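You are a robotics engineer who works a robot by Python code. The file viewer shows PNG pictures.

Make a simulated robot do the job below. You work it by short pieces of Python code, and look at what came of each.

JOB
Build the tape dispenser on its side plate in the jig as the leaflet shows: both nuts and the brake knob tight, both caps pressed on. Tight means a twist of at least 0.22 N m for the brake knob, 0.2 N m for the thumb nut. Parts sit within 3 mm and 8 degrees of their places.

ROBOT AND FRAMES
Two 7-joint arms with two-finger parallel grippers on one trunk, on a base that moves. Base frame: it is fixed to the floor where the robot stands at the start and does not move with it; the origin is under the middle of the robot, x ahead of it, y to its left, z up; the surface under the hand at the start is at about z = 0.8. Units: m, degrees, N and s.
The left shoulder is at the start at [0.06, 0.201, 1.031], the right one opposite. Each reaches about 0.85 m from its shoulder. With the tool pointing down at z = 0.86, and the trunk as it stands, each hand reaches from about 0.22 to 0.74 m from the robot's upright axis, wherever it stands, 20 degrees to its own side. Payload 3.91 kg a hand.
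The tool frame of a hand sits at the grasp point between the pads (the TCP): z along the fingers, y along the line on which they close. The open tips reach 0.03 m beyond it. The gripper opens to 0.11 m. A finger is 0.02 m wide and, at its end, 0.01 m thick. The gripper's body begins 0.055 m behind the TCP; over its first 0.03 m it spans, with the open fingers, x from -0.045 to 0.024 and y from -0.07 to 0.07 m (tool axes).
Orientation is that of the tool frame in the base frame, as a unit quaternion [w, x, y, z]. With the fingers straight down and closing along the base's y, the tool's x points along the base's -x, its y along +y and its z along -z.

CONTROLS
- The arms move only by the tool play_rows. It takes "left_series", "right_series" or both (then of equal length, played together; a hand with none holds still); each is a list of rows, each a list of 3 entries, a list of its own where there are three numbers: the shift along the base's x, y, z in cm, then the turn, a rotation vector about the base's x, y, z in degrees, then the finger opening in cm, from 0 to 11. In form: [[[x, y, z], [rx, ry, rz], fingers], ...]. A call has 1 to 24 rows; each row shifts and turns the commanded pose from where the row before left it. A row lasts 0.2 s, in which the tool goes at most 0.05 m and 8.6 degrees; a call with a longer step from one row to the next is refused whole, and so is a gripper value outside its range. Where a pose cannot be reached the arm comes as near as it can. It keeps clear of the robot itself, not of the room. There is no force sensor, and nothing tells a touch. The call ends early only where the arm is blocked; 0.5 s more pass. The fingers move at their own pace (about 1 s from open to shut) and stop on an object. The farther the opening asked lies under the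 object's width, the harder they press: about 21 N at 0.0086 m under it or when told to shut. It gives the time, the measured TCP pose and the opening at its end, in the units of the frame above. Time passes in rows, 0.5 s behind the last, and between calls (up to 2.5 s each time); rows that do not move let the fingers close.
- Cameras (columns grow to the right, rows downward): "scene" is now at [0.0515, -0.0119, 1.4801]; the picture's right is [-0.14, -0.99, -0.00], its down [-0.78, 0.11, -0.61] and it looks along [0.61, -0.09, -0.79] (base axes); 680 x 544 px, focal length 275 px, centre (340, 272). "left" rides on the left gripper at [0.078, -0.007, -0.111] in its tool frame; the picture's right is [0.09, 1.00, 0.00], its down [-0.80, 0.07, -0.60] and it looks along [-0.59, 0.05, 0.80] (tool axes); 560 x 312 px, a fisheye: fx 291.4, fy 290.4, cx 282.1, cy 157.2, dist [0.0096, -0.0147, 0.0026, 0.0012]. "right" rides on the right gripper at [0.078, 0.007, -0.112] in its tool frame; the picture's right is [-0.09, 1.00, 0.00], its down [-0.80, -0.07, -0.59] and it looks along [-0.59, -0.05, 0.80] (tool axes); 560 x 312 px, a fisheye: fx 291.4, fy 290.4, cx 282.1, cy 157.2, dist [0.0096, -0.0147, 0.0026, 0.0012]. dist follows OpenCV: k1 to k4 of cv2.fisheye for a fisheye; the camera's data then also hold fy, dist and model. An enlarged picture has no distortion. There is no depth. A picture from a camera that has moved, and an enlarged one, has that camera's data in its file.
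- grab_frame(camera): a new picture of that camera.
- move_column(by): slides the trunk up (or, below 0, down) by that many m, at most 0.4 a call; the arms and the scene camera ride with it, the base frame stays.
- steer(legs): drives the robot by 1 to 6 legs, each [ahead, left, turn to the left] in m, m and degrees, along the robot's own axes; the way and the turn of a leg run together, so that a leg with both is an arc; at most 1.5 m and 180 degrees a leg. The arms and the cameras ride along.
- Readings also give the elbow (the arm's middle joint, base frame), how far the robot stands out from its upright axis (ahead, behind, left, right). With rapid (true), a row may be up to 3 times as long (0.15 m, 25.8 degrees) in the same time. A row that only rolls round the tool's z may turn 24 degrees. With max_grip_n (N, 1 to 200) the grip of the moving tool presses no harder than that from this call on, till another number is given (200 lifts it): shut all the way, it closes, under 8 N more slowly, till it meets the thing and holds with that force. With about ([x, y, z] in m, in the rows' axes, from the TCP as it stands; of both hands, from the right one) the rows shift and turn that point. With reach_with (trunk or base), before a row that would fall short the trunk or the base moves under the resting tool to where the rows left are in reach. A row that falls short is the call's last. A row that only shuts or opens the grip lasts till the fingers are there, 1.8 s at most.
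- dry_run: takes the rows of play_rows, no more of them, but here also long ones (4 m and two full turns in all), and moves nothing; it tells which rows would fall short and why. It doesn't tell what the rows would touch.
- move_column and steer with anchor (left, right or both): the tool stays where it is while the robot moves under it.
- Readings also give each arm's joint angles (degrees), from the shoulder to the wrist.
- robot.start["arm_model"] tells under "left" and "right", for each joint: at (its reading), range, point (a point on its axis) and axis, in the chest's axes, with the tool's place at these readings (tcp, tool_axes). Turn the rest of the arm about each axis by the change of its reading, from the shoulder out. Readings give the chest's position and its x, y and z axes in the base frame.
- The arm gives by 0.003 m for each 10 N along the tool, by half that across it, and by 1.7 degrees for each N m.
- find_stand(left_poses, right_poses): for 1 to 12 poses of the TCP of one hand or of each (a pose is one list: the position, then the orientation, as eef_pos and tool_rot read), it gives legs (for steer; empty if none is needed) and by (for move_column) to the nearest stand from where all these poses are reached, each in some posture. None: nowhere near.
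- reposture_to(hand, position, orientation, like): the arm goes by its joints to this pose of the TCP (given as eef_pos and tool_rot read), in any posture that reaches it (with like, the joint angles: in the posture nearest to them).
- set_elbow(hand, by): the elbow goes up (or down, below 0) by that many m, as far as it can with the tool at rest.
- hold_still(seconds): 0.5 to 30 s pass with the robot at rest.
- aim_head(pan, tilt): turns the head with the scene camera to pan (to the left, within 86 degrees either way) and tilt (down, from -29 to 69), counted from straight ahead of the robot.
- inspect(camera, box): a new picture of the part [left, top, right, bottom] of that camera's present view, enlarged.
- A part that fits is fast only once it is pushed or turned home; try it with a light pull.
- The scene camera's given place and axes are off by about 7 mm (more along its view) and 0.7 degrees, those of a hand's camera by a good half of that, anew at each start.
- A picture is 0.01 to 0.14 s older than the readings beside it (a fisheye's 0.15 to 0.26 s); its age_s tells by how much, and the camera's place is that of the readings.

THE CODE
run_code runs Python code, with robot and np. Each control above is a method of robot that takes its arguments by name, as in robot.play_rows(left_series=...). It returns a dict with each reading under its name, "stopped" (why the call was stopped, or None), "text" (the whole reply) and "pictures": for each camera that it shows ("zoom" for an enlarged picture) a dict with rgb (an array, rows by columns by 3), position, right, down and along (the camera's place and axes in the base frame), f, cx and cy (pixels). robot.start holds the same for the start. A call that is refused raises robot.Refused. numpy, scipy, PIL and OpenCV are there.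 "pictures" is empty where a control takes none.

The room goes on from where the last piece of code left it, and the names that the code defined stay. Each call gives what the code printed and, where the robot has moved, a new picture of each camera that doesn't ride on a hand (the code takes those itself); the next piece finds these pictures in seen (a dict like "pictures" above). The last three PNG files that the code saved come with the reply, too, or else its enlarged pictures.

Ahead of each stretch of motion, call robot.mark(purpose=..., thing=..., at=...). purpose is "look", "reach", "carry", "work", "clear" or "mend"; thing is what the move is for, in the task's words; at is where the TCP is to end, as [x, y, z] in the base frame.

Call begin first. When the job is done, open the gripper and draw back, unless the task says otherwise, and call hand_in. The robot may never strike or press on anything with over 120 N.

Request:
begin()

```text
The code runs in /workdir/runs/start0.
time_s: 0.0
left_eef_pos: [0.4699, 0.1189, 1.0562]
left_tool_rot: [-0.001, 0.0, 1.0, 0.001]
left_opening: 0.1103
left_joint angles: [-23.5, 26.0, -3.8, 85.8, -17.7, 76.0, 25.5]
left_elbow: [0.1975, 0.2495, 1.3372]
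right_eef_pos: [0.3854, -0.2248, 1.1118]
right_tool_rot: [-0.001, 0.001, 1.0, 0.0]
right_opening: 0.1102
right_joint angles: [0.0, 4.6, 14.4, 96.8, -20.7, 84.2, 17.5]
right_elbow: [0.0855, -0.3165, 1.3461]
trunk travel left (down, up): [-0.475, 0.115]
robot x, y, heading: [-0.0005, -0.0003, 0.2]
stands out: [0.521, 0.287, 0.319, 0.388]
chest position: [0.0019, -0.0004, 1.0303]
chest axes: [[1.0, 0.0, -0.0016], [0.0, 1.0, 0.0003], [0.0016, -0.0003, 1.0]]
head pan, tilt: [-8.2, 52.1]
at 0 s; pictures: scene
```

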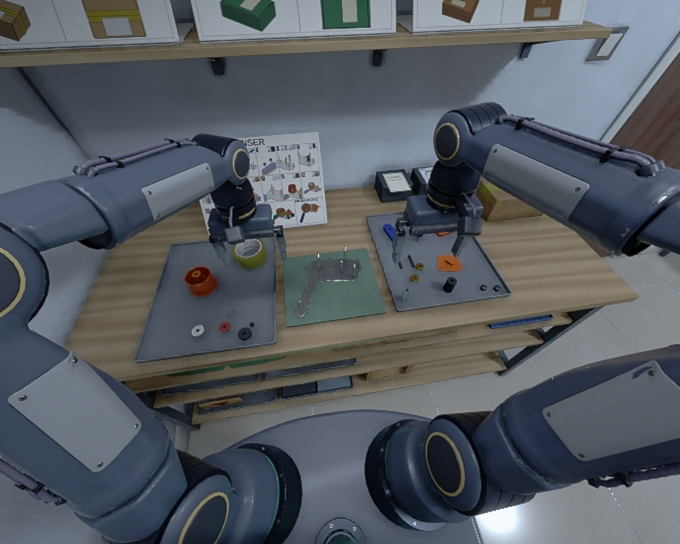

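```python
from PIL import Image
import numpy as np, cv2
def save(p,name,scale=1):
    im=Image.fromarray(np.asarray(p['rgb']).astype(np.uint8))
    if scale!=1: im=im.resize((int(im.width*scale),int(im.height*scale)),Image.LANCZOS)
    im.save(name); return name
print(robot.start.keys())
print({k:(v if k!='rgb' else v.shape) for k,v in robot.start['pictures']['scene'].items()})
r=robot.inspect(camera='scene',box=[200,125,340,237]); save(r['pictures']['zoom'],'z1.png'); print(r['text'])
print({k:(v if k!='rgb' else v.shape) for k,v in r['pictures']['zoom'].items()})
r=robot.grab_frame(camera='left'); save(r['pictures']['left'],'l.png',2)
print({k:(v if k!='rgb' else v.shape) for k,v in r['pictures']['left'].items()})
r=robot.grab_frame(camera='right'); save(r['pictures']['right'],'r.png',2)
print(robot.start['arm_model'])
```

```text
dict_keys(['stopped', 'text', 'time_s', 'left_eef_pos', 'left_tool_rot', 'left_opening', 'left_joint angles', 'left_elbow', 'right_eef_pos', 'right_tool_rot', 'right_opening', 'right_joint angles', 'right_elbow', 'trunk travel left (down, up)', 'robot x, y, heading', 'stands out', 'chest position', 'chest axes', 'head pan, tilt', 'pictures', 'arm_model'])
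{'position': array([ 0.0515, -0.0119,  1.4801]), 'right': array([-1.431e-01, -9.897e-01, -1.000e-04]), 'down': array([-0.7824,  0.1132, -0.6124]), 'along': array([ 0.6061, -0.0876, -0.7905]), 'f': 275.0, 'cx': 340.0, 'cy': 272.0, 'age_s': 0.094, 'rgb': (544, 680, 3)}
4.86 times; it has an f, cx and cy of its own
{'position': array([ 0.0515, -0.0119,  1.4801]), 'right': array([-1.431e-01, -9.897e-01, -1.000e-04]), 'down': array([-0.7824,  0.1132, -0.6124]), 'along': array([ 0.6061, -0.0876, -0.7905]), 'f': 1335.5, 'cx': 680.0, 'cy': 714.0, 'age_s': 0.094, 'rgb': (544, 680, 3)}
{'position': array([0.3917, 0.1122, 1.1679]), 'right': array([-0.0876,  0.9961, -0.0015]), 'down': array([0.8003, 0.0713, 0.5954]), 'along': array([ 0.5932,  0.0509, -0.8035]), 'f': 291.4, 'cx': 282.1, 'cy': 157.2, 'fy': 290.4, 'dist': array([ 0.0096, -0.0147,  0.0026,  0.0012]), 'model': 'fisheye', 'age_s': 0.184, 'rgb': (312, 560, 3)}
{'left': {'at': [-23.51, 25.98, -3.77, 85.78, -17.7, 76.0, 25.49], 'range': [[-129.0, 129.0], [-84.0, 118.0], [-147.0, 147.0], [2.0, 152.0], [-164.0, 164.0], [-115.0, 115.0], [-172.0, 172.0]], 'point': [[0.0586, 0.1465, -0.1509], [0.0584, 0.2017, 0.0003], [0.099, 0.2164, 0.092], [0.1937, 0.2505, 0.3061], [0.2812, 0.2088, 0.2822], [0.4671, 0.1202, 0.2313], [0.4673, 0.1202, 0.1613]], 'axis': [[-0.0015, 0.3432, 0.9393], [0.3994, 0.8613, -0.3141], [-0.4003, -0.1443, -0.9049], [0.3443, 0.8915, -0.2945], [-0.8764, 0.4177, 0.2398], [0.4304, 0.9027, 0.0007], [-0.0023, 0.0003, 1.0]], 'slides': [False, False, False, False, False, False, False], 'tcp': [0.4676, 0.1201, 0.0263], 'tool_axes': [[-1.0, 0.0, -0.0023], [0.0, 1.0, -0.0003], [0.0023, -0.0003, -1.0]]}, 'right': {'at': [0.04, 4.61, 14.42, 96.82, -20.67, 84.24, 17.54], 'range': [[-129.0, 129.0], [-84.0, 118.0], [-147.0, 147.0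], [2.0, 152.0], [-164.0, 164.0], [-115.0, 115.0], [-172.0, 172.0]], 'point': [[0.0586, -0.146, -0.1508], [0.0584, -0.2011, 0.0004], [0.0664, -0.2357, 0.0953], [0.085, -0.3165, 0.3169], [0.1798, -0.2867, 0.3072], [0.3812, -0.2233, 0.2864], [0.3814, -0.2233, 0.2164]], 'axis': [[0.0015, 0.3426, -0.9395], [0.0001, 0.9395, 0.3426], [0.0788, -0.3416, 0.9366], [-0.2482, 0.9032, 0.3503], [0.9493, 0.2988, -0.0978], [-0.3003, 0.9538, -0.0012], [0.0028, -0.0003, -1.0]], 'slides': [False, False, False, False, False, False, False], 'tcp': [0.3818, -0.2234, 0.0814], 'tool_axes': [[-1.0, 0.0011, -0.0028], [0.0011, 1.0, -0.0003], [0.0028, -0.0003, -1.0]]}}
at 0 s; pictures: z1.png, l.png, r.png
```

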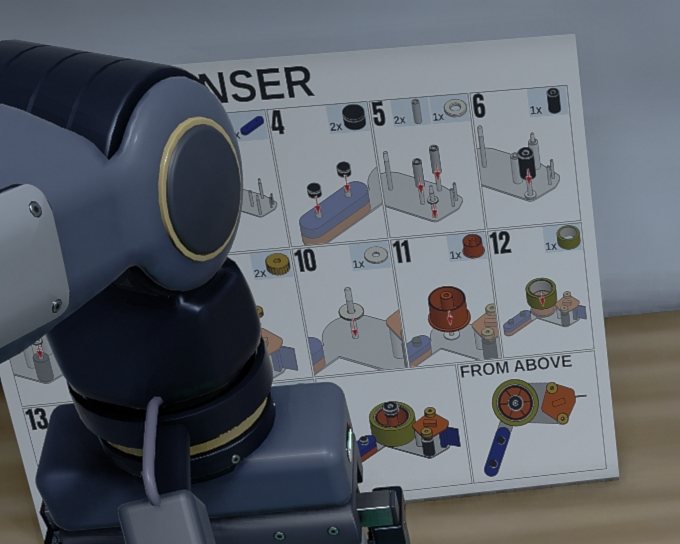

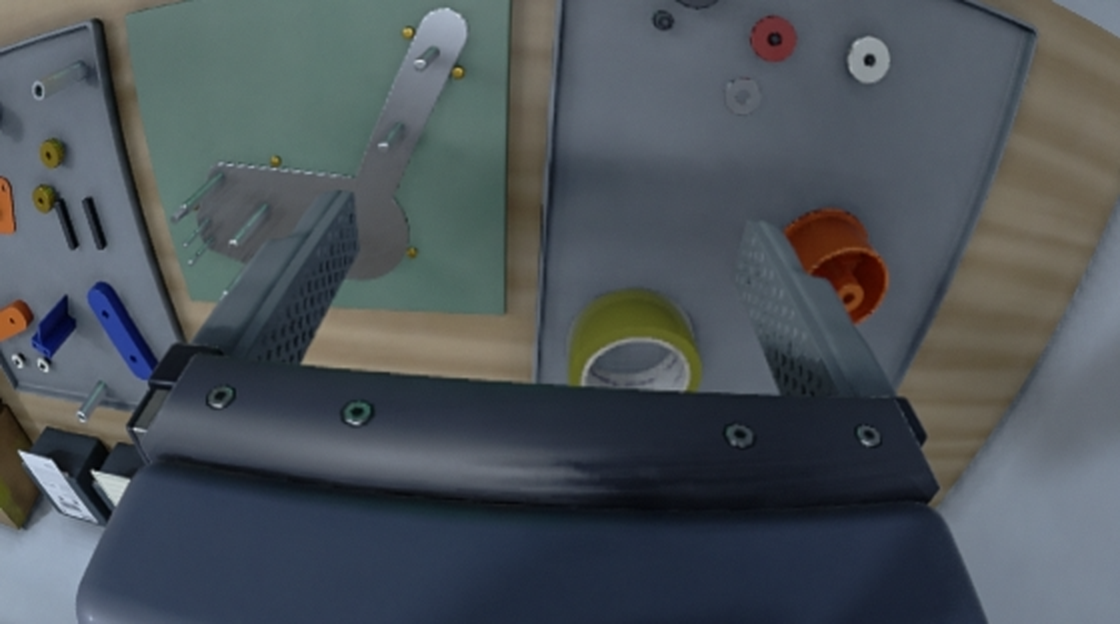

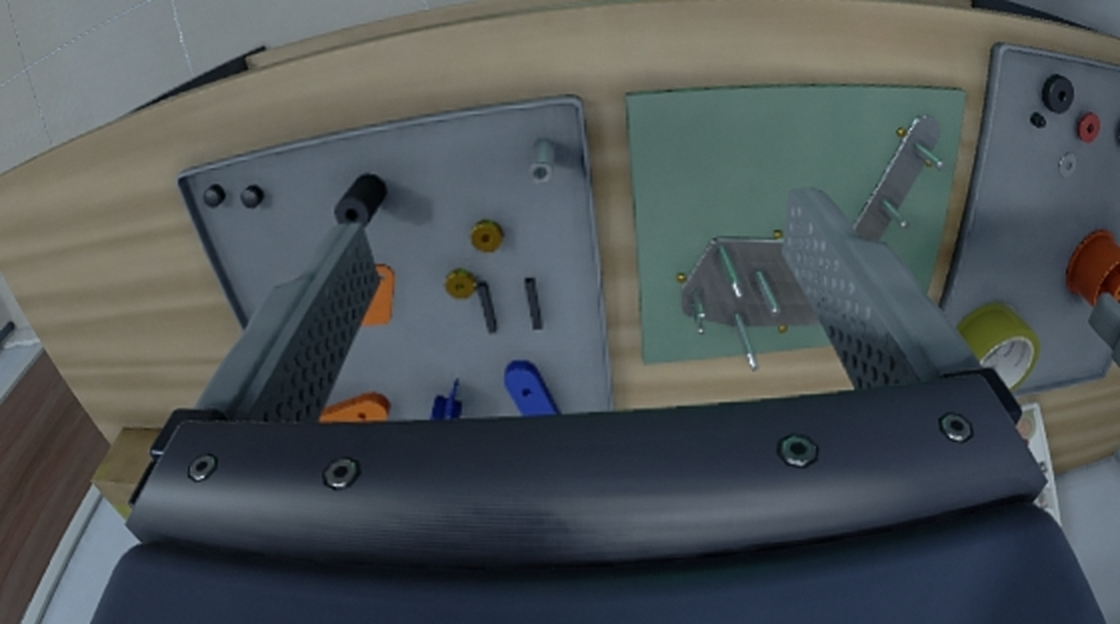

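```python
def zoom(cam,box,name=None,scale=1):
    r=robot.inspect(camera=cam,box=box); p=r['pictures']['zoom']
    if name: save(p,name,scale)
    return p
Z={}
Z['jig']=zoom('scene',[275,235,390,327],'z1.png',1.5)
Z['L']=zoom('scene',[150,230,290,360],'z2.png',1.5)
Z['R']=zoom('scene',[370,205,515,321],'z3.png',1.5)
```

```text
at 0 s; pictures: z1.png, z2.png, z3.png
```

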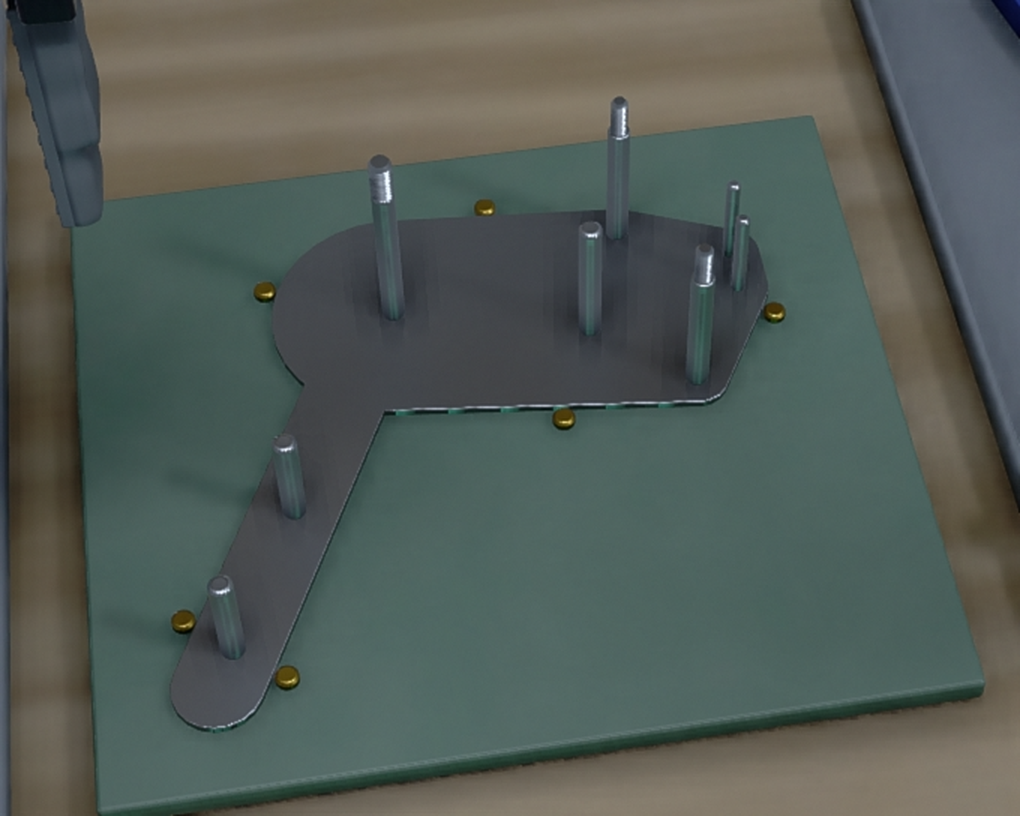

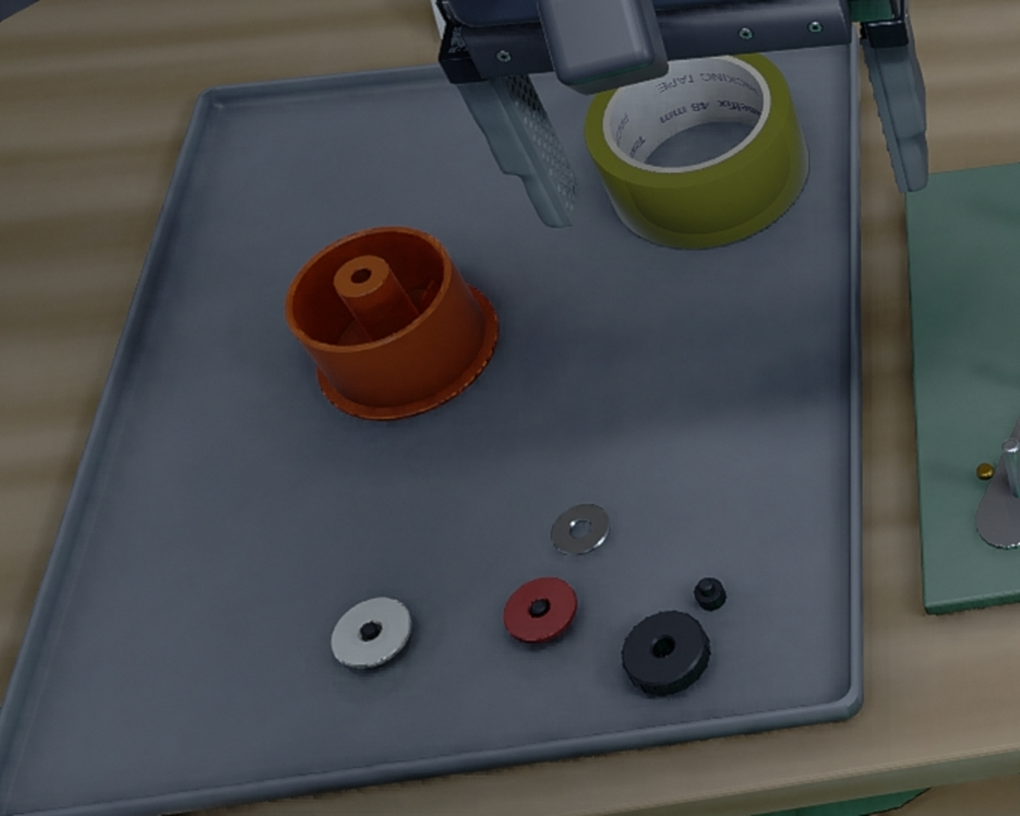

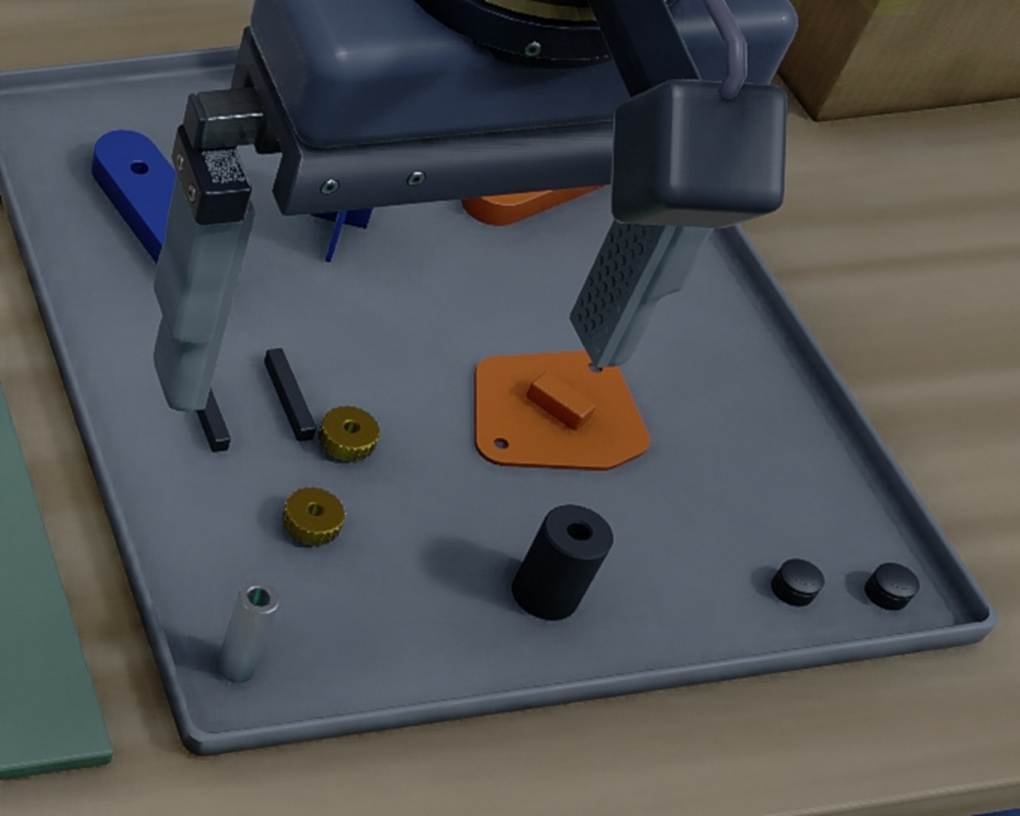

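```python
Z['lf1']=zoom('scene',[250,135,330,199],'z1.png',1.6)
Z['lf2']=zoom('scene',[255,170,335,234],'z2.png',1.6)
Z['lh1']=zoom('left',[0,90,160,270],'z3.png',2)
print(Z['lf1']['f'],Z['lf1']['rgb'].shape, Z['lh1']['f'],Z['lh1']['rgb'].shape, {k:v for k,v in Z['lh1'].items() if k!='rgb'})
```

```text
2337.1 (544, 680, 3) 485.3 (560, 560, 3) {'position': array([0.3917, 0.1122, 1.1679]), 'right': array([-0.0876,  0.9961, -0.0015]), 'down': array([0.8003, 0.0713, 0.5954]), 'along': array([ 0.5932,  0.0509, -0.8035]), 'f': 485.3, 'cx': 776.2, 'cy': 211.2, 'age_s': 0.184}
at 0 s; pictures: z1.png, z2.png, z3.png
```

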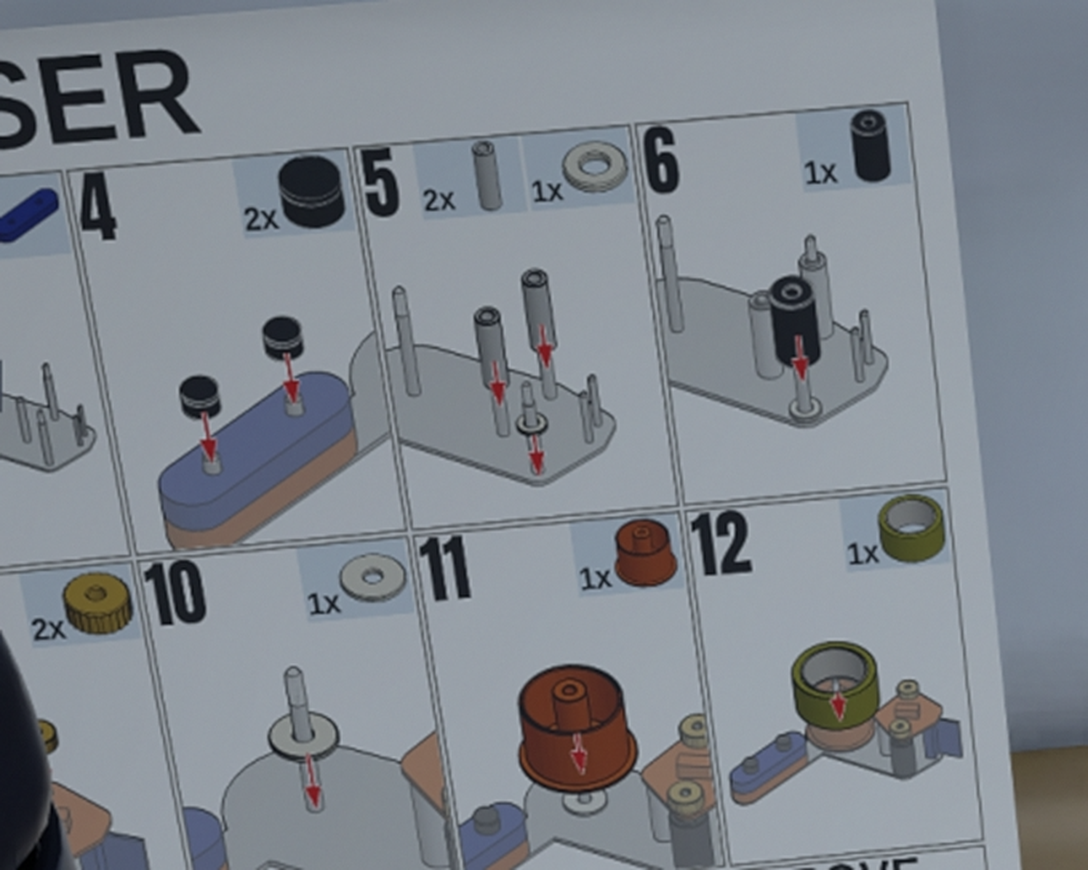

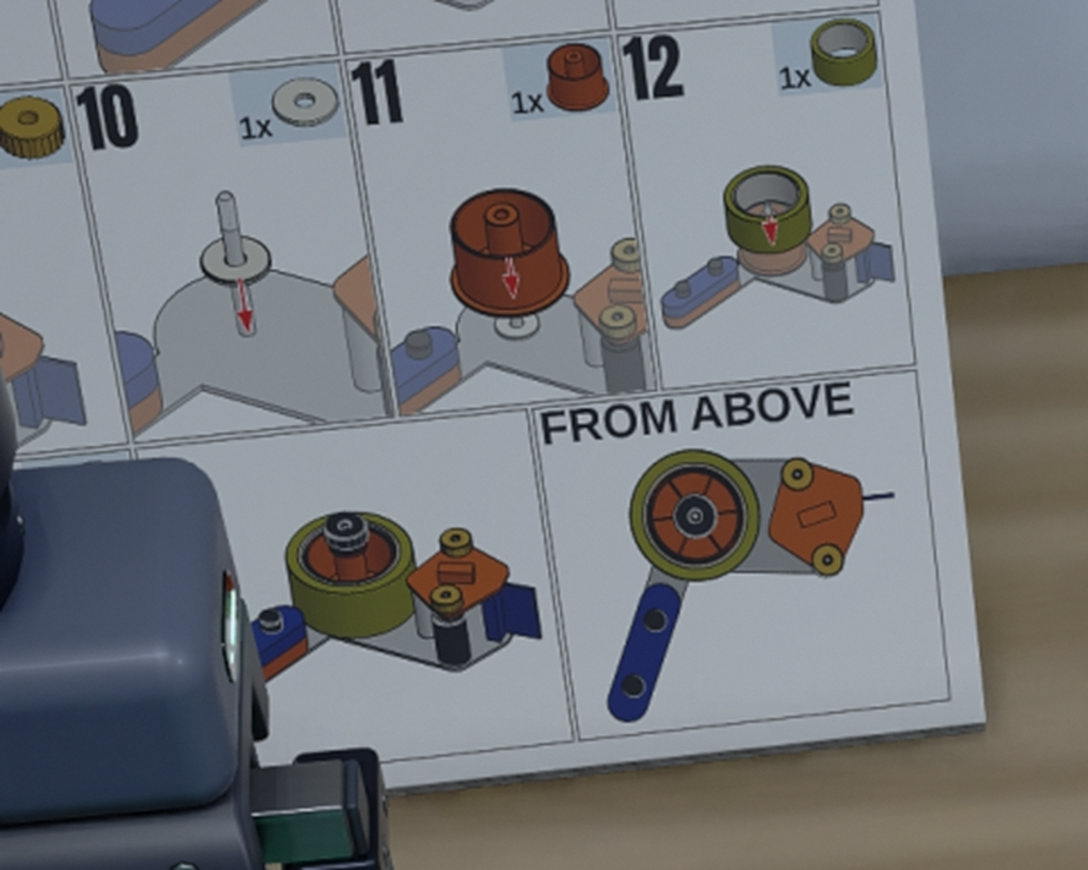

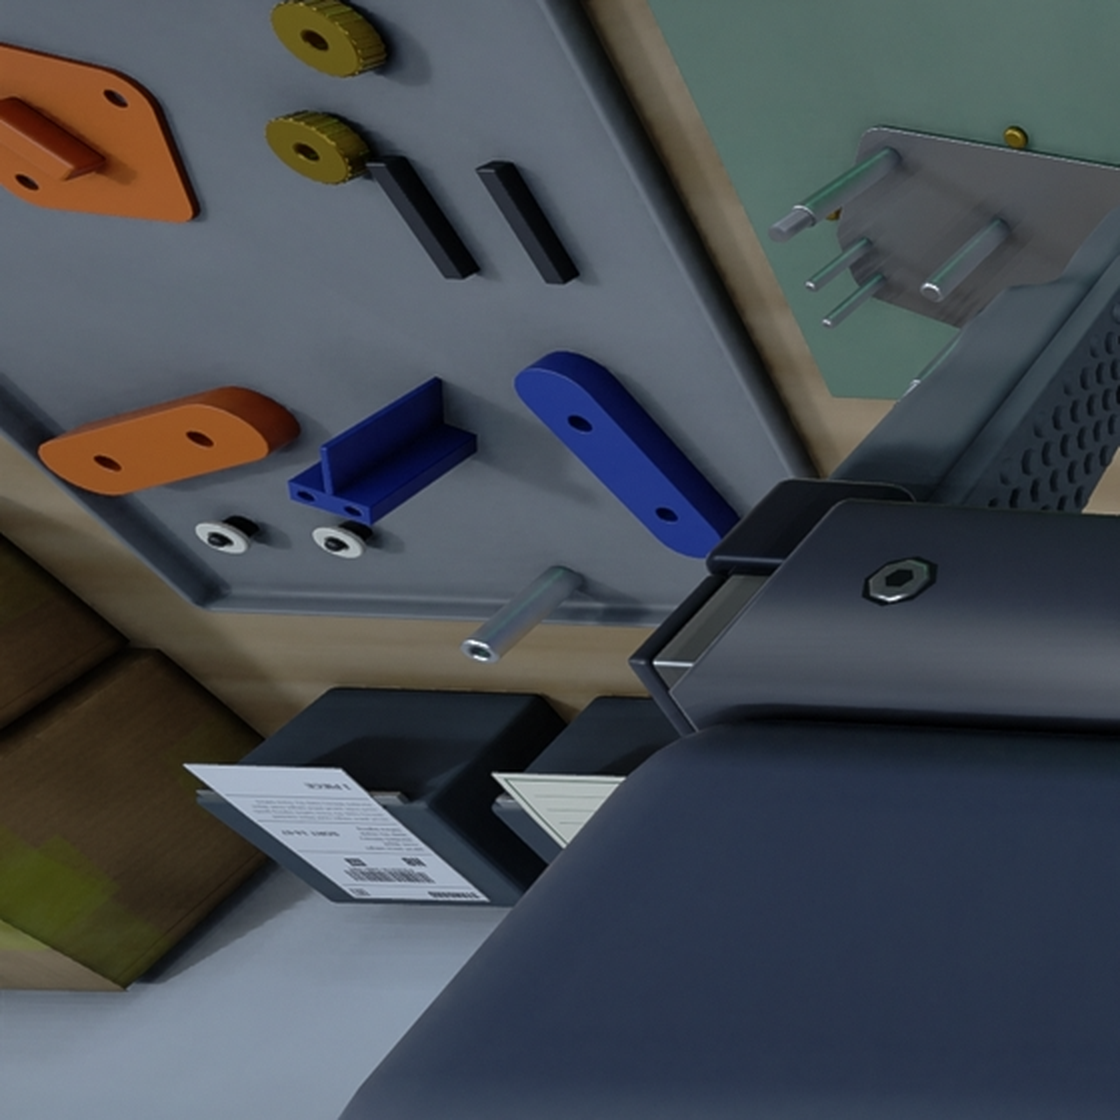

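```python
from scipy.spatial.transform import Rotation as Rot, Slerp
import json, pickle
def q2R(q): return Rot.from_quat([q[1],q[2],q[3],q[0]])
def R2q(R): 
    q=R.as_quat(); return [float(q[3]),float(q[0]),float(q[1]),float(q[2])]
RDOWN=Rot.from_matrix(np.array([[-1,0,0],[0,1,0],[0,0,-1.]]))
def Rz(d): return Rot.from_euler('z',d,degrees=True)
def down(yaw=0): return Rz(yaw)*RDOWN
LAST=dict(robot.start)
CMD={h:dict(p=np.array(LAST[h+'_eef_pos'],float),R=q2R(LAST[h+'_tool_rot']),o=11.0) for h in ('left','right')}
def upd(r):
    global LAST
    LAST={**LAST,**r}
def pose(h): return np.array(LAST[h+'_eef_pos'],float),q2R(LAST[h+'_tool_rot'])
def yaw_of(R):
    y=R.as_matrix()[:,1]; return float(np.degrees(np.arctan2(-y[0],y[1])))
def show(h):
    p,R=pose(h); z=R.as_matrix()[:,2]
    print(h,'pos',np.round(p,4),'cmd-diff mm',np.round((p-CMD[h]['p'])*1000,1),'yaw %.1f'%yaw_of(R),'z',np.round(z,3),'rotdiff',np.round((R*CMD[h]['R'].inv()).as_rotvec(degrees=True),2),'open',LAST[h+'_opening'],'J',LAST[h+'_joint angles'],'t',LAST['time_s'])
def ray(p,u,v):
    if p.get('model')=='fisheye':
        K=np.array([[p['f'],0,p['cx']],[0,p['fy'],p['cy']],[0,0,1.]])
        x,y=cv2.fisheye.undistortPoints(np.array([[[u,v]]],float),K,np.array(p['dist'],float)).ravel()
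    else: x=(u-p['cx'])/p['f']; y=(v-p['cy'])/p['f']
    d=x*np.array(p['right'])+y*np.array(p['down'])+np.array(p['along']); return np.array(p['position'],float),d/np.linalg.norm(d)
def onz(p,u,v,z):
    o,d=ray(p,u,v); return o+d*(z-o[2])/d[2]
def proj(p,X):
    X=np.atleast_2d(np.array(X,float))-np.array(p['position']); x=X@p['right']; y=X@p['down']; z=X@p['along']
    if p.get('model')=='fisheye':
        r=np.hypot(x,y); th=np.arctan2(r,z); k=p['dist']; td=th*(1+k[0]*th**2+k[1]*th**4+k[2]*th**6+k[3]*th**8)
        s=td/np.maximum(r,1e-12); return np.stack([p['cx']+p['f']*x*s,p['cy']+p['fy']*y*s],1).squeeze()
    return np.stack([p['cx']+p['f']*x/z,p['cy']+p['f']*y/z],1).squeeze()
def tri(rays):
    A=np.zeros((3,3));b=np.zeros(3)
    for o,d in rays:
        M=np.eye(3)-np.outer(d,d);A+=M;b+=M@o
    X=np.linalg.solve(A,b); return X,[float(np.linalg.norm(np.cross(X-o,d))) for o,d in rays]
def seg(p0,R0,o0,p1,R1,o1,n=None,vmax=0.04,wmax=7.5,ease=True):
    """poses of a smooth straight move"""
    d=np.linalg.norm(p1-p0); rv=(R1*R0.inv()).as_rotvec(); a=np.degrees(np.linalg.norm(rv))
    k=1.35 if ease else 1.0
    if n is None: n=max(1,int(np.ceil(max(d/vmax,a/wmax)*k)))
    out=[]
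    for i in range(1,n+1):
        t=i/n; s=(0.3*t+0.7*(3*t*t-2*t**3)) if ease else t
        out.append((p0+(p1-p0)*s,Rot.from_rotvec(rv*s)*R0,o0+(o1-o0)*t))
    return out
def rows_of(h,poses):
    p,R=CMD[h]['p'],CMD[h]['R']; rows=[]
    for (q,S,o) in poses:
        rows.append([[float(x) for x in (q-p)*100],[float(x) for x in (S*R.inv()).as_rotvec(degrees=True)],float(np.clip(o,0,11))]); p,R=q,S
    return rows
def play(left=None,right=None,quiet=False,**kw):
    P={k:list(v) for k,v in (('left',left),('right',right)) if v}
    n=max(len(v) for v in P.values())
    for k in P: P[k]=P[k]+[P[k][-1]]*(n-len(P[k]))
    nch=int(np.ceil(n/24)); per=int(np.ceil(n/nch))
    for i in range(0,n,per):
        a={k+'_series':rows_of(k,P[k][i:i+per]) for k in P}
        r=robot.play_rows(**a,**kw); upd(r)
        for k in P:
            q,S,o=P[k][i:i+per][-1]; CMD[k]=dict(p=np.array(q,float),R=S,o=o)
        if r['stopped']:
            print('STOPPED',r['stopped']); print(r['text']); break
    if not quiet:
        for k in P: show(k)
    return r
def to(h,p=None,R=None,o=None,start=None,**kw):
    c=start if start is not None else (CMD[h]['p'],CMD[h]['R'],CMD[h]['o'])
    return seg(c[0],c[1],c[2],c[0] if p is None else np.array(p,float),c[1] if R is None else R,c[2] if o is None else o,**kw)
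robot.mark(purpose='look',thing='leaflet',at=[0.40,0.28,1.056])
r=play(left=to('left',[0.40,0.28,1.056],down(0)))
print(r['text']); print(r['pictures'].keys())
```

```text
left pos [0.3989 0.2808 1.0552] cmd-diff mm [-1.1  0.8 -0.8] yaw -0.0 z [ 0.  0. -1.] rotdiff [-0. -0.  0.] open 0.1103 J [-10.1, 6.8, -10.3, 100.5, -19.5, 73.6, 5.6] t 2.4
time_s: 2.4
left_eef_pos: [0.3989, 0.2808, 1.0552]
left_tool_rot: [0.0, 0.0, 1.0, 0.0]
left_opening: 0.1103
left_joint angles: [-10.1, 6.8, -10.3, 100.5, -19.5, 73.6, 5.6]
left_elbow: [0.0975, 0.3104, 1.3501]
right_eef_pos: [0.3854, -0.2245, 1.1123]
right_tool_rot: [-0.002, 0.001, 1.0, 0.0]
right_opening: 0.1102
right_joint angles: [0.1, 4.7, 14.4, 96.7, -20.7, 84.4, 17.5]
right_elbow: [0.0876, -0.3159, 1.3473]
left joints allow a turn about the tool's z of: [180.0, -170.0]
trunk travel left (down, up): [-0.475, 0.115]
robot x, y, heading: [-0.0005, -0.0003, 0.2]
stands out: [0.444, 0.287, 0.372, 0.387]
chest position: [0.0016, -0.0, 1.0303]
chest axes: [[1.0, 0.0, -0.0012], [0.0, 1.0, -0.0001], [0.0012, 0.0001, 1.0]]
head pan, tilt: [-8.2, 52.1]
dict_keys([])
at 2 s; pictures: scene
```

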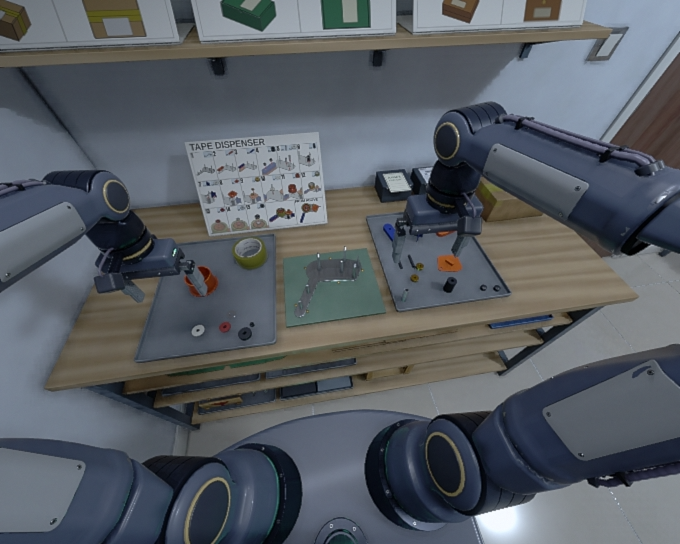

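```python
Z['lf3']=zoom('scene',[185,138,265,202],'z1.png',2)
Z['lf4']=zoom('scene',[192,172,272,236],'z2.png',2)
Z['lf5']=zoom('scene',[180,125,330,245],'z3.png',2)
```

```text
at 2 s; pictures: z1.png, z2.png, z3.png
```

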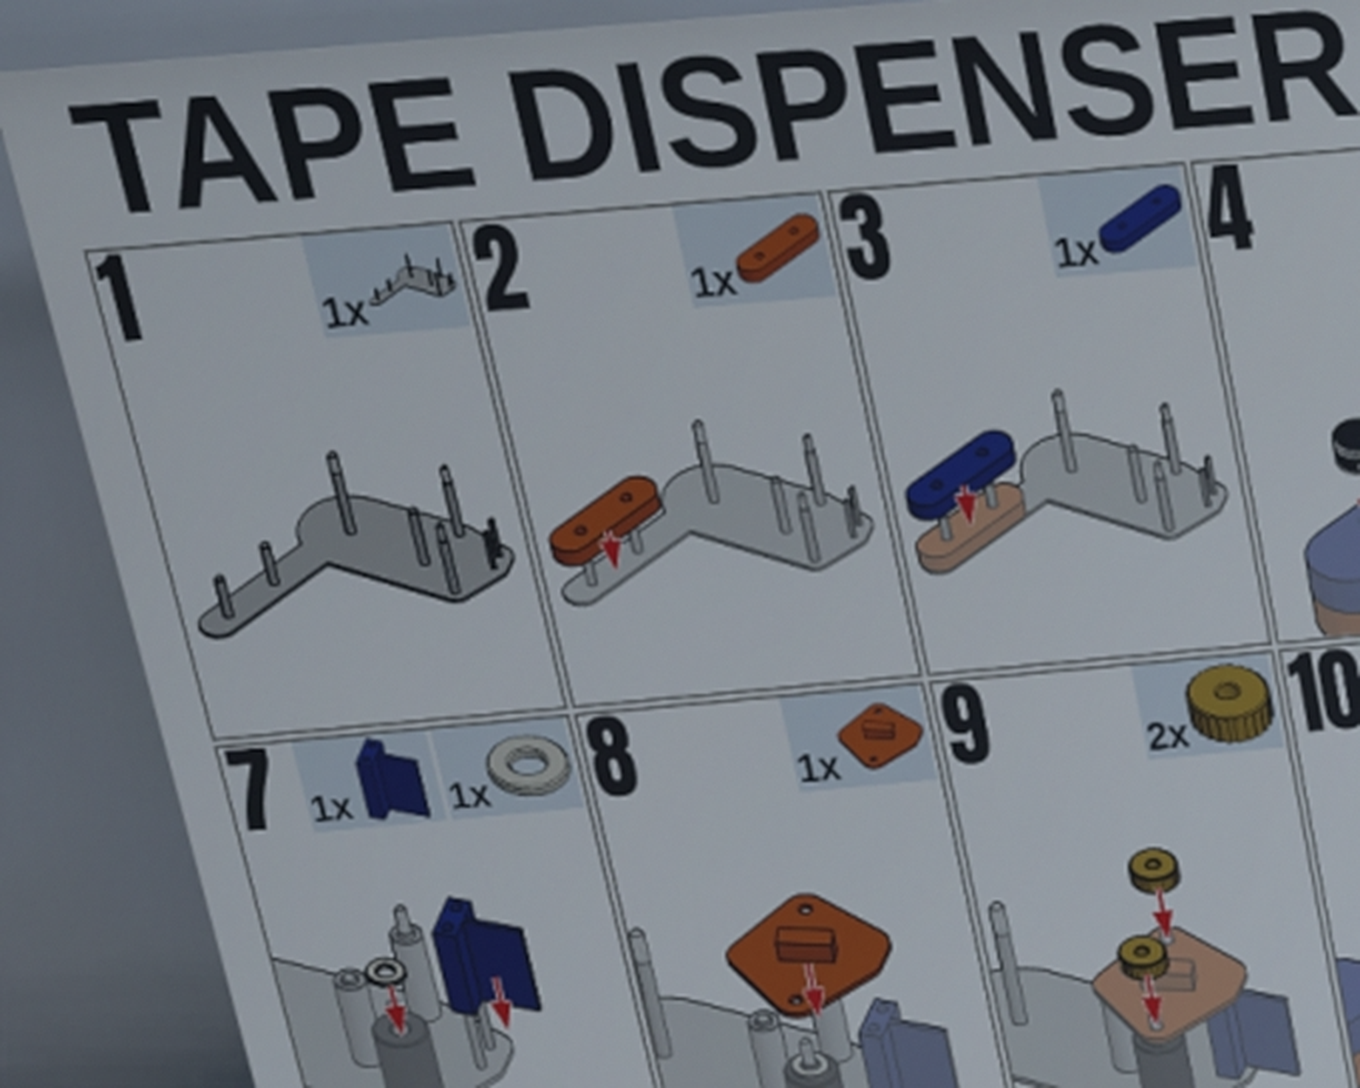

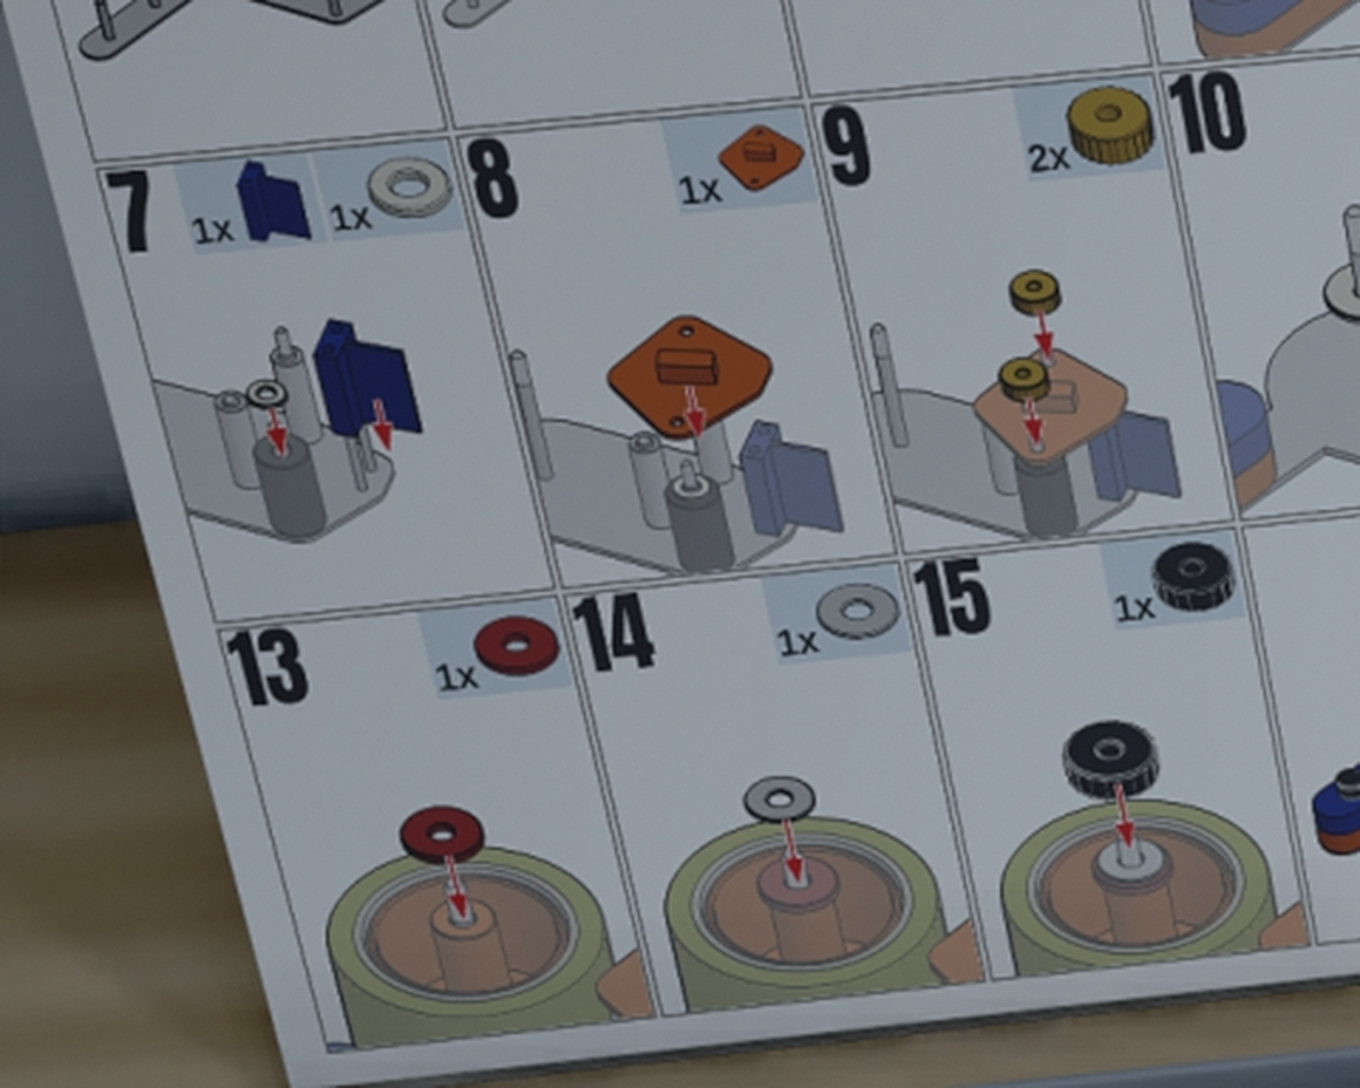

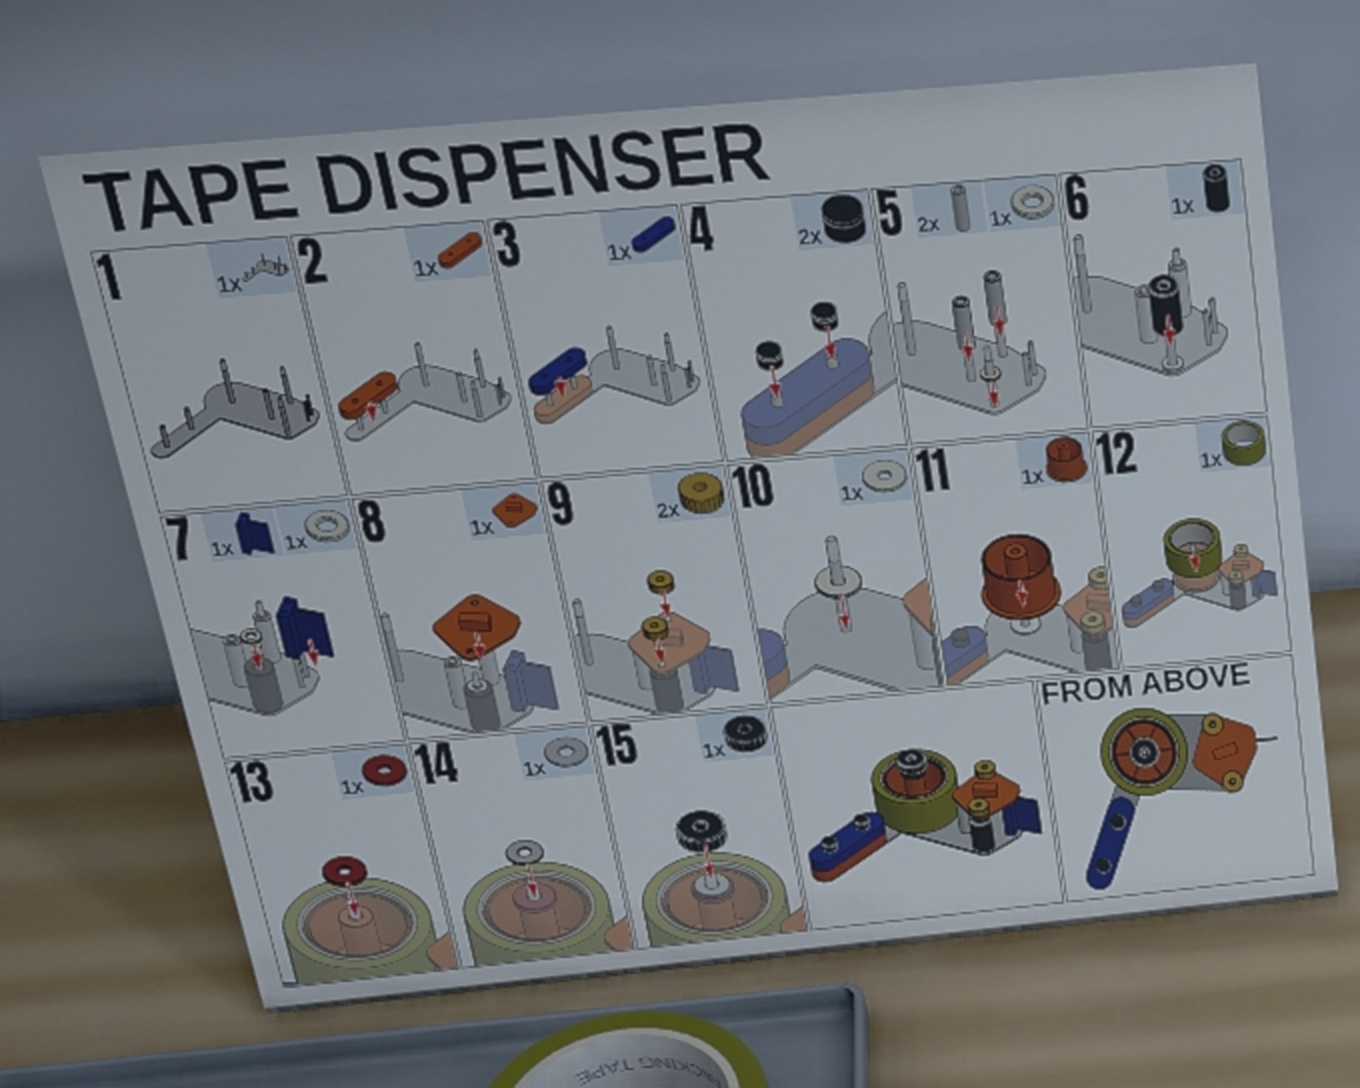

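```python
from PIL import ImageDraw
PICS={}
def snap(cam,key,box=None):
    r=robot.grab_frame(camera=cam) if box is None else robot.inspect(camera=cam,box=[int(round(b)) for b in box])
    p=dict(r['pictures'][cam if box is None else 'zoom']); p['cam']=cam
    if cam!='scene': p['tp'],p['tR']=pose(cam); p['open']=LAST[cam+'_opening']
    p['chest']=np.array(LAST['chest position']); p['t']=LAST['time_s']
    PICS[key]=p; return p
def view(p,name,scale=2,crop=None,marks=None,grid=50,gamma=1.0,lines=None):
    if isinstance(p,str): p=PICS[p]
    a=np.asarray(p['rgb']).astype(np.uint8)
    if gamma!=1: a=(255*(a/255.)**gamma).astype(np.uint8)
    im=Image.fromarray(a); x0=y0=0
    if crop: x0,y0=crop[:2]; im=im.crop(crop)
    W,H=im.size
    im=im.resize((int(W*scale),int(H*scale)),Image.BICUBIC); d=ImageDraw.Draw(im)
    T=lambda u,v:((u-x0+0.5)*scale-0.5,(v-y0+0.5)*scale-0.5)
    if grid:
        for u in range((x0//grid+1)*grid,x0+W,grid):
            X=T(u,0)[0]; d.line([(X,0),(X,8)],fill=(255,255,0)); d.text((X+2,8),str(u),fill=(255,255,0))
        for v in range((y0//grid+1)*grid,y0+H,grid):
            Y=T(0,v)[1]; d.line([(0,Y),(8,Y)],fill=(255,255,0)); d.text((10,Y-5),str(v),fill=(255,255,0))
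    if marks is not None:
        for m in np.atleast_2d(marks):
            X,Y=T(m[0],m[1]); d.line([(X-5,Y),(X+5,Y)],fill=(255,0,255)); d.line([(X,Y-5),(X,Y+5)],fill=(255,0,255))
    if lines is not None:
        for L in lines: d.line([T(a_,b_) for a_,b_ in L],fill=(0,255,0))
    im.save(name)
# keep the first left-hand picture
p=dict(Z['lh1']); p['cam']='left'; p['tp']=np.array(robot.start['left_eef_pos']); p['tR']=q2R(robot.start['left_tool_rot']); PICS['l0_R']=p
view(snap('left','l1'),'z1.png',2)
view(snap('right','r0'),'z2.png',2)
view(snap('scene','s_wash',[180,300,270,372]),'z3.png',1.6,gamma=0.8)
```

```text
at 2 s; pictures: z1.png, z2.png, z3.png
```

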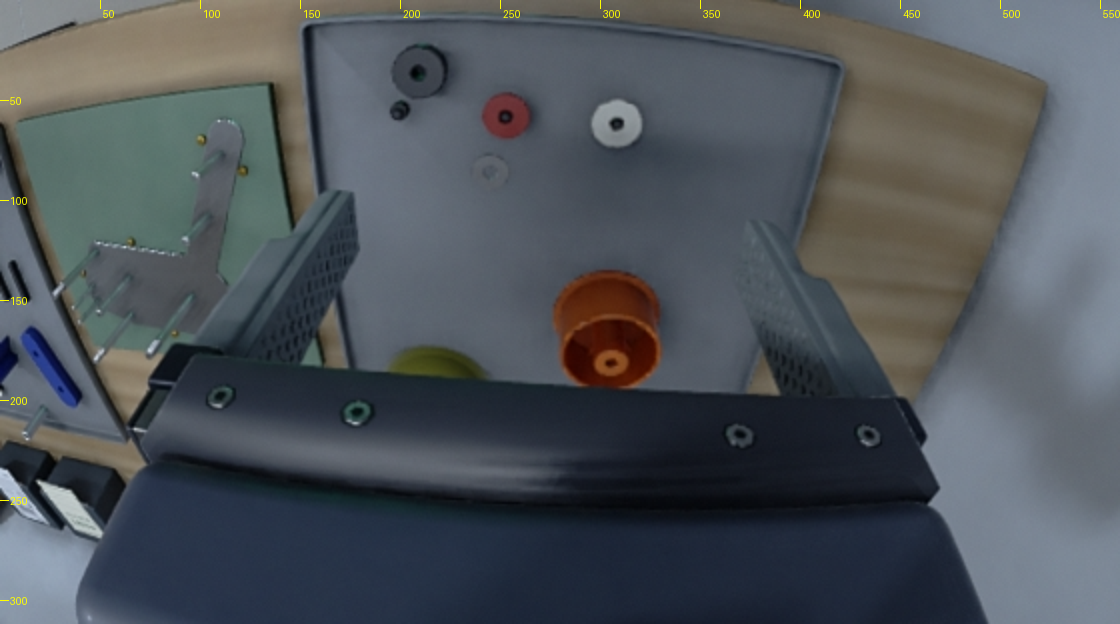

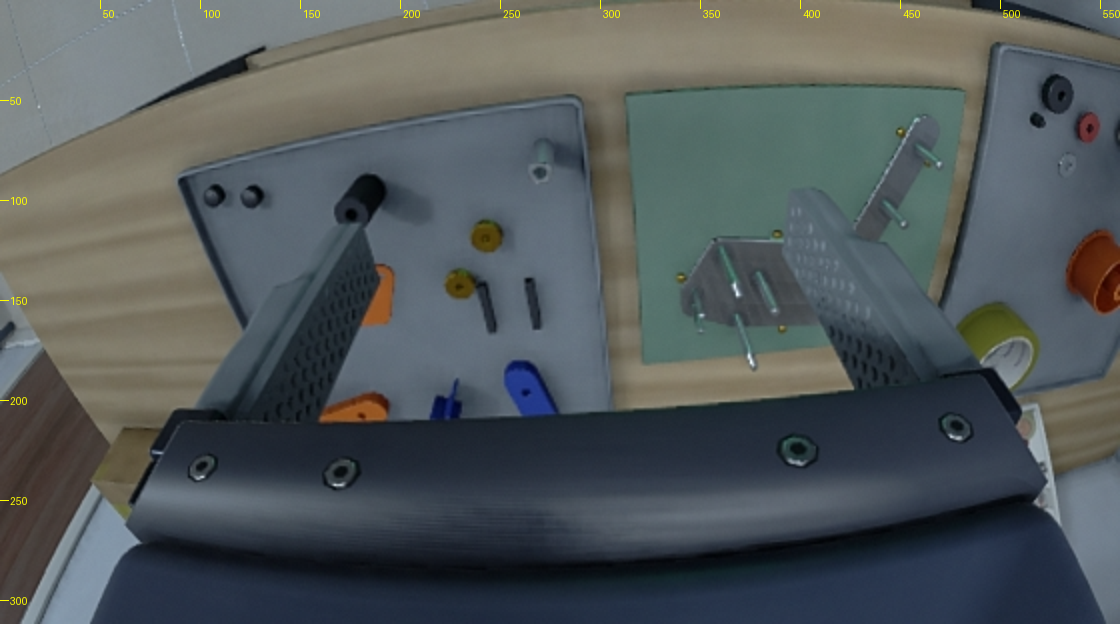

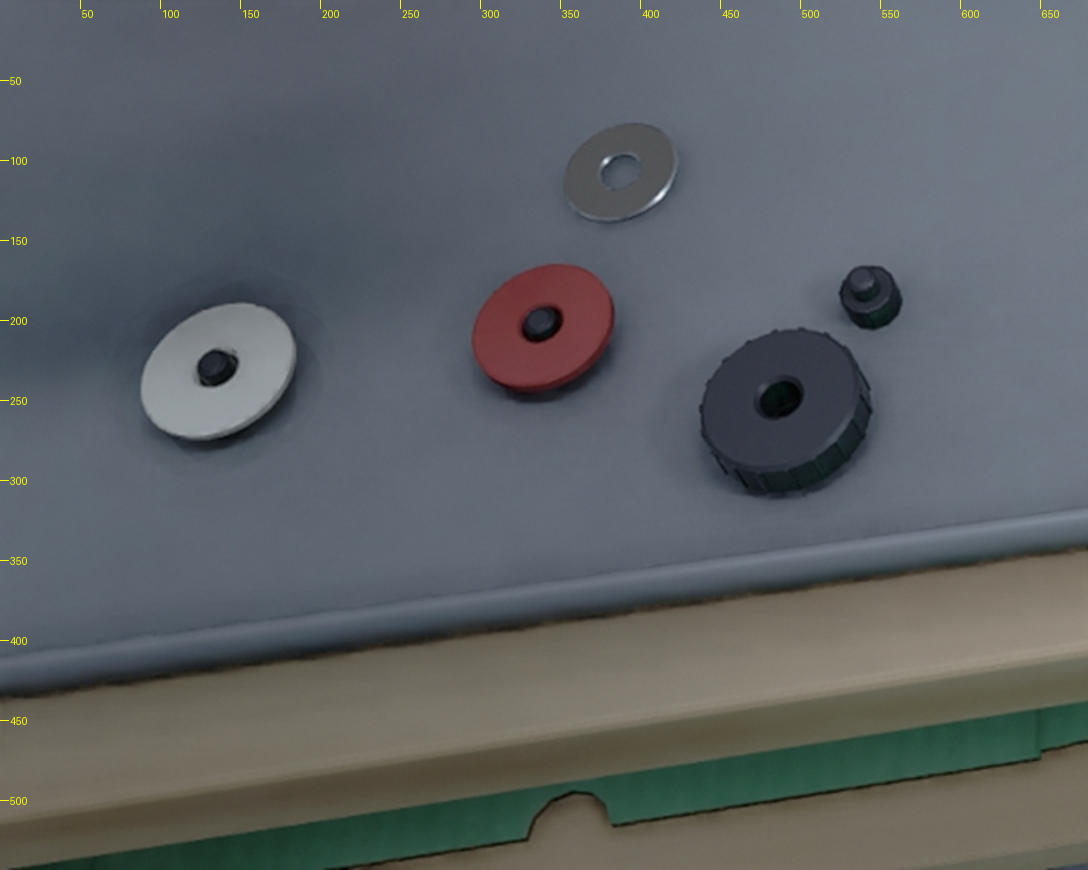

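```python
view(snap('left','l1_jig',[10,50,150,190]),'z1.png',2,gamma=0.8)
view(snap('right','r0_jig',[325,45,485,205]),'z2.png',2,gamma=0.8)
view(snap('scene','s_jig',[280,240,380,320]),'z3.png',2,gamma=0.8)
for k in ('l1_jig','r0_jig','s_jig'): print(k,PICS[k]['f'],PICS[k]['rgb'].shape)
```

```text
l1_jig 573.1 (560, 560, 3)
r0_jig 753.3 (560, 560, 3)
s_jig 1869.7 (544, 680, 3)
at 2 s; pictures: z1.png, z2.png, z3.png
```

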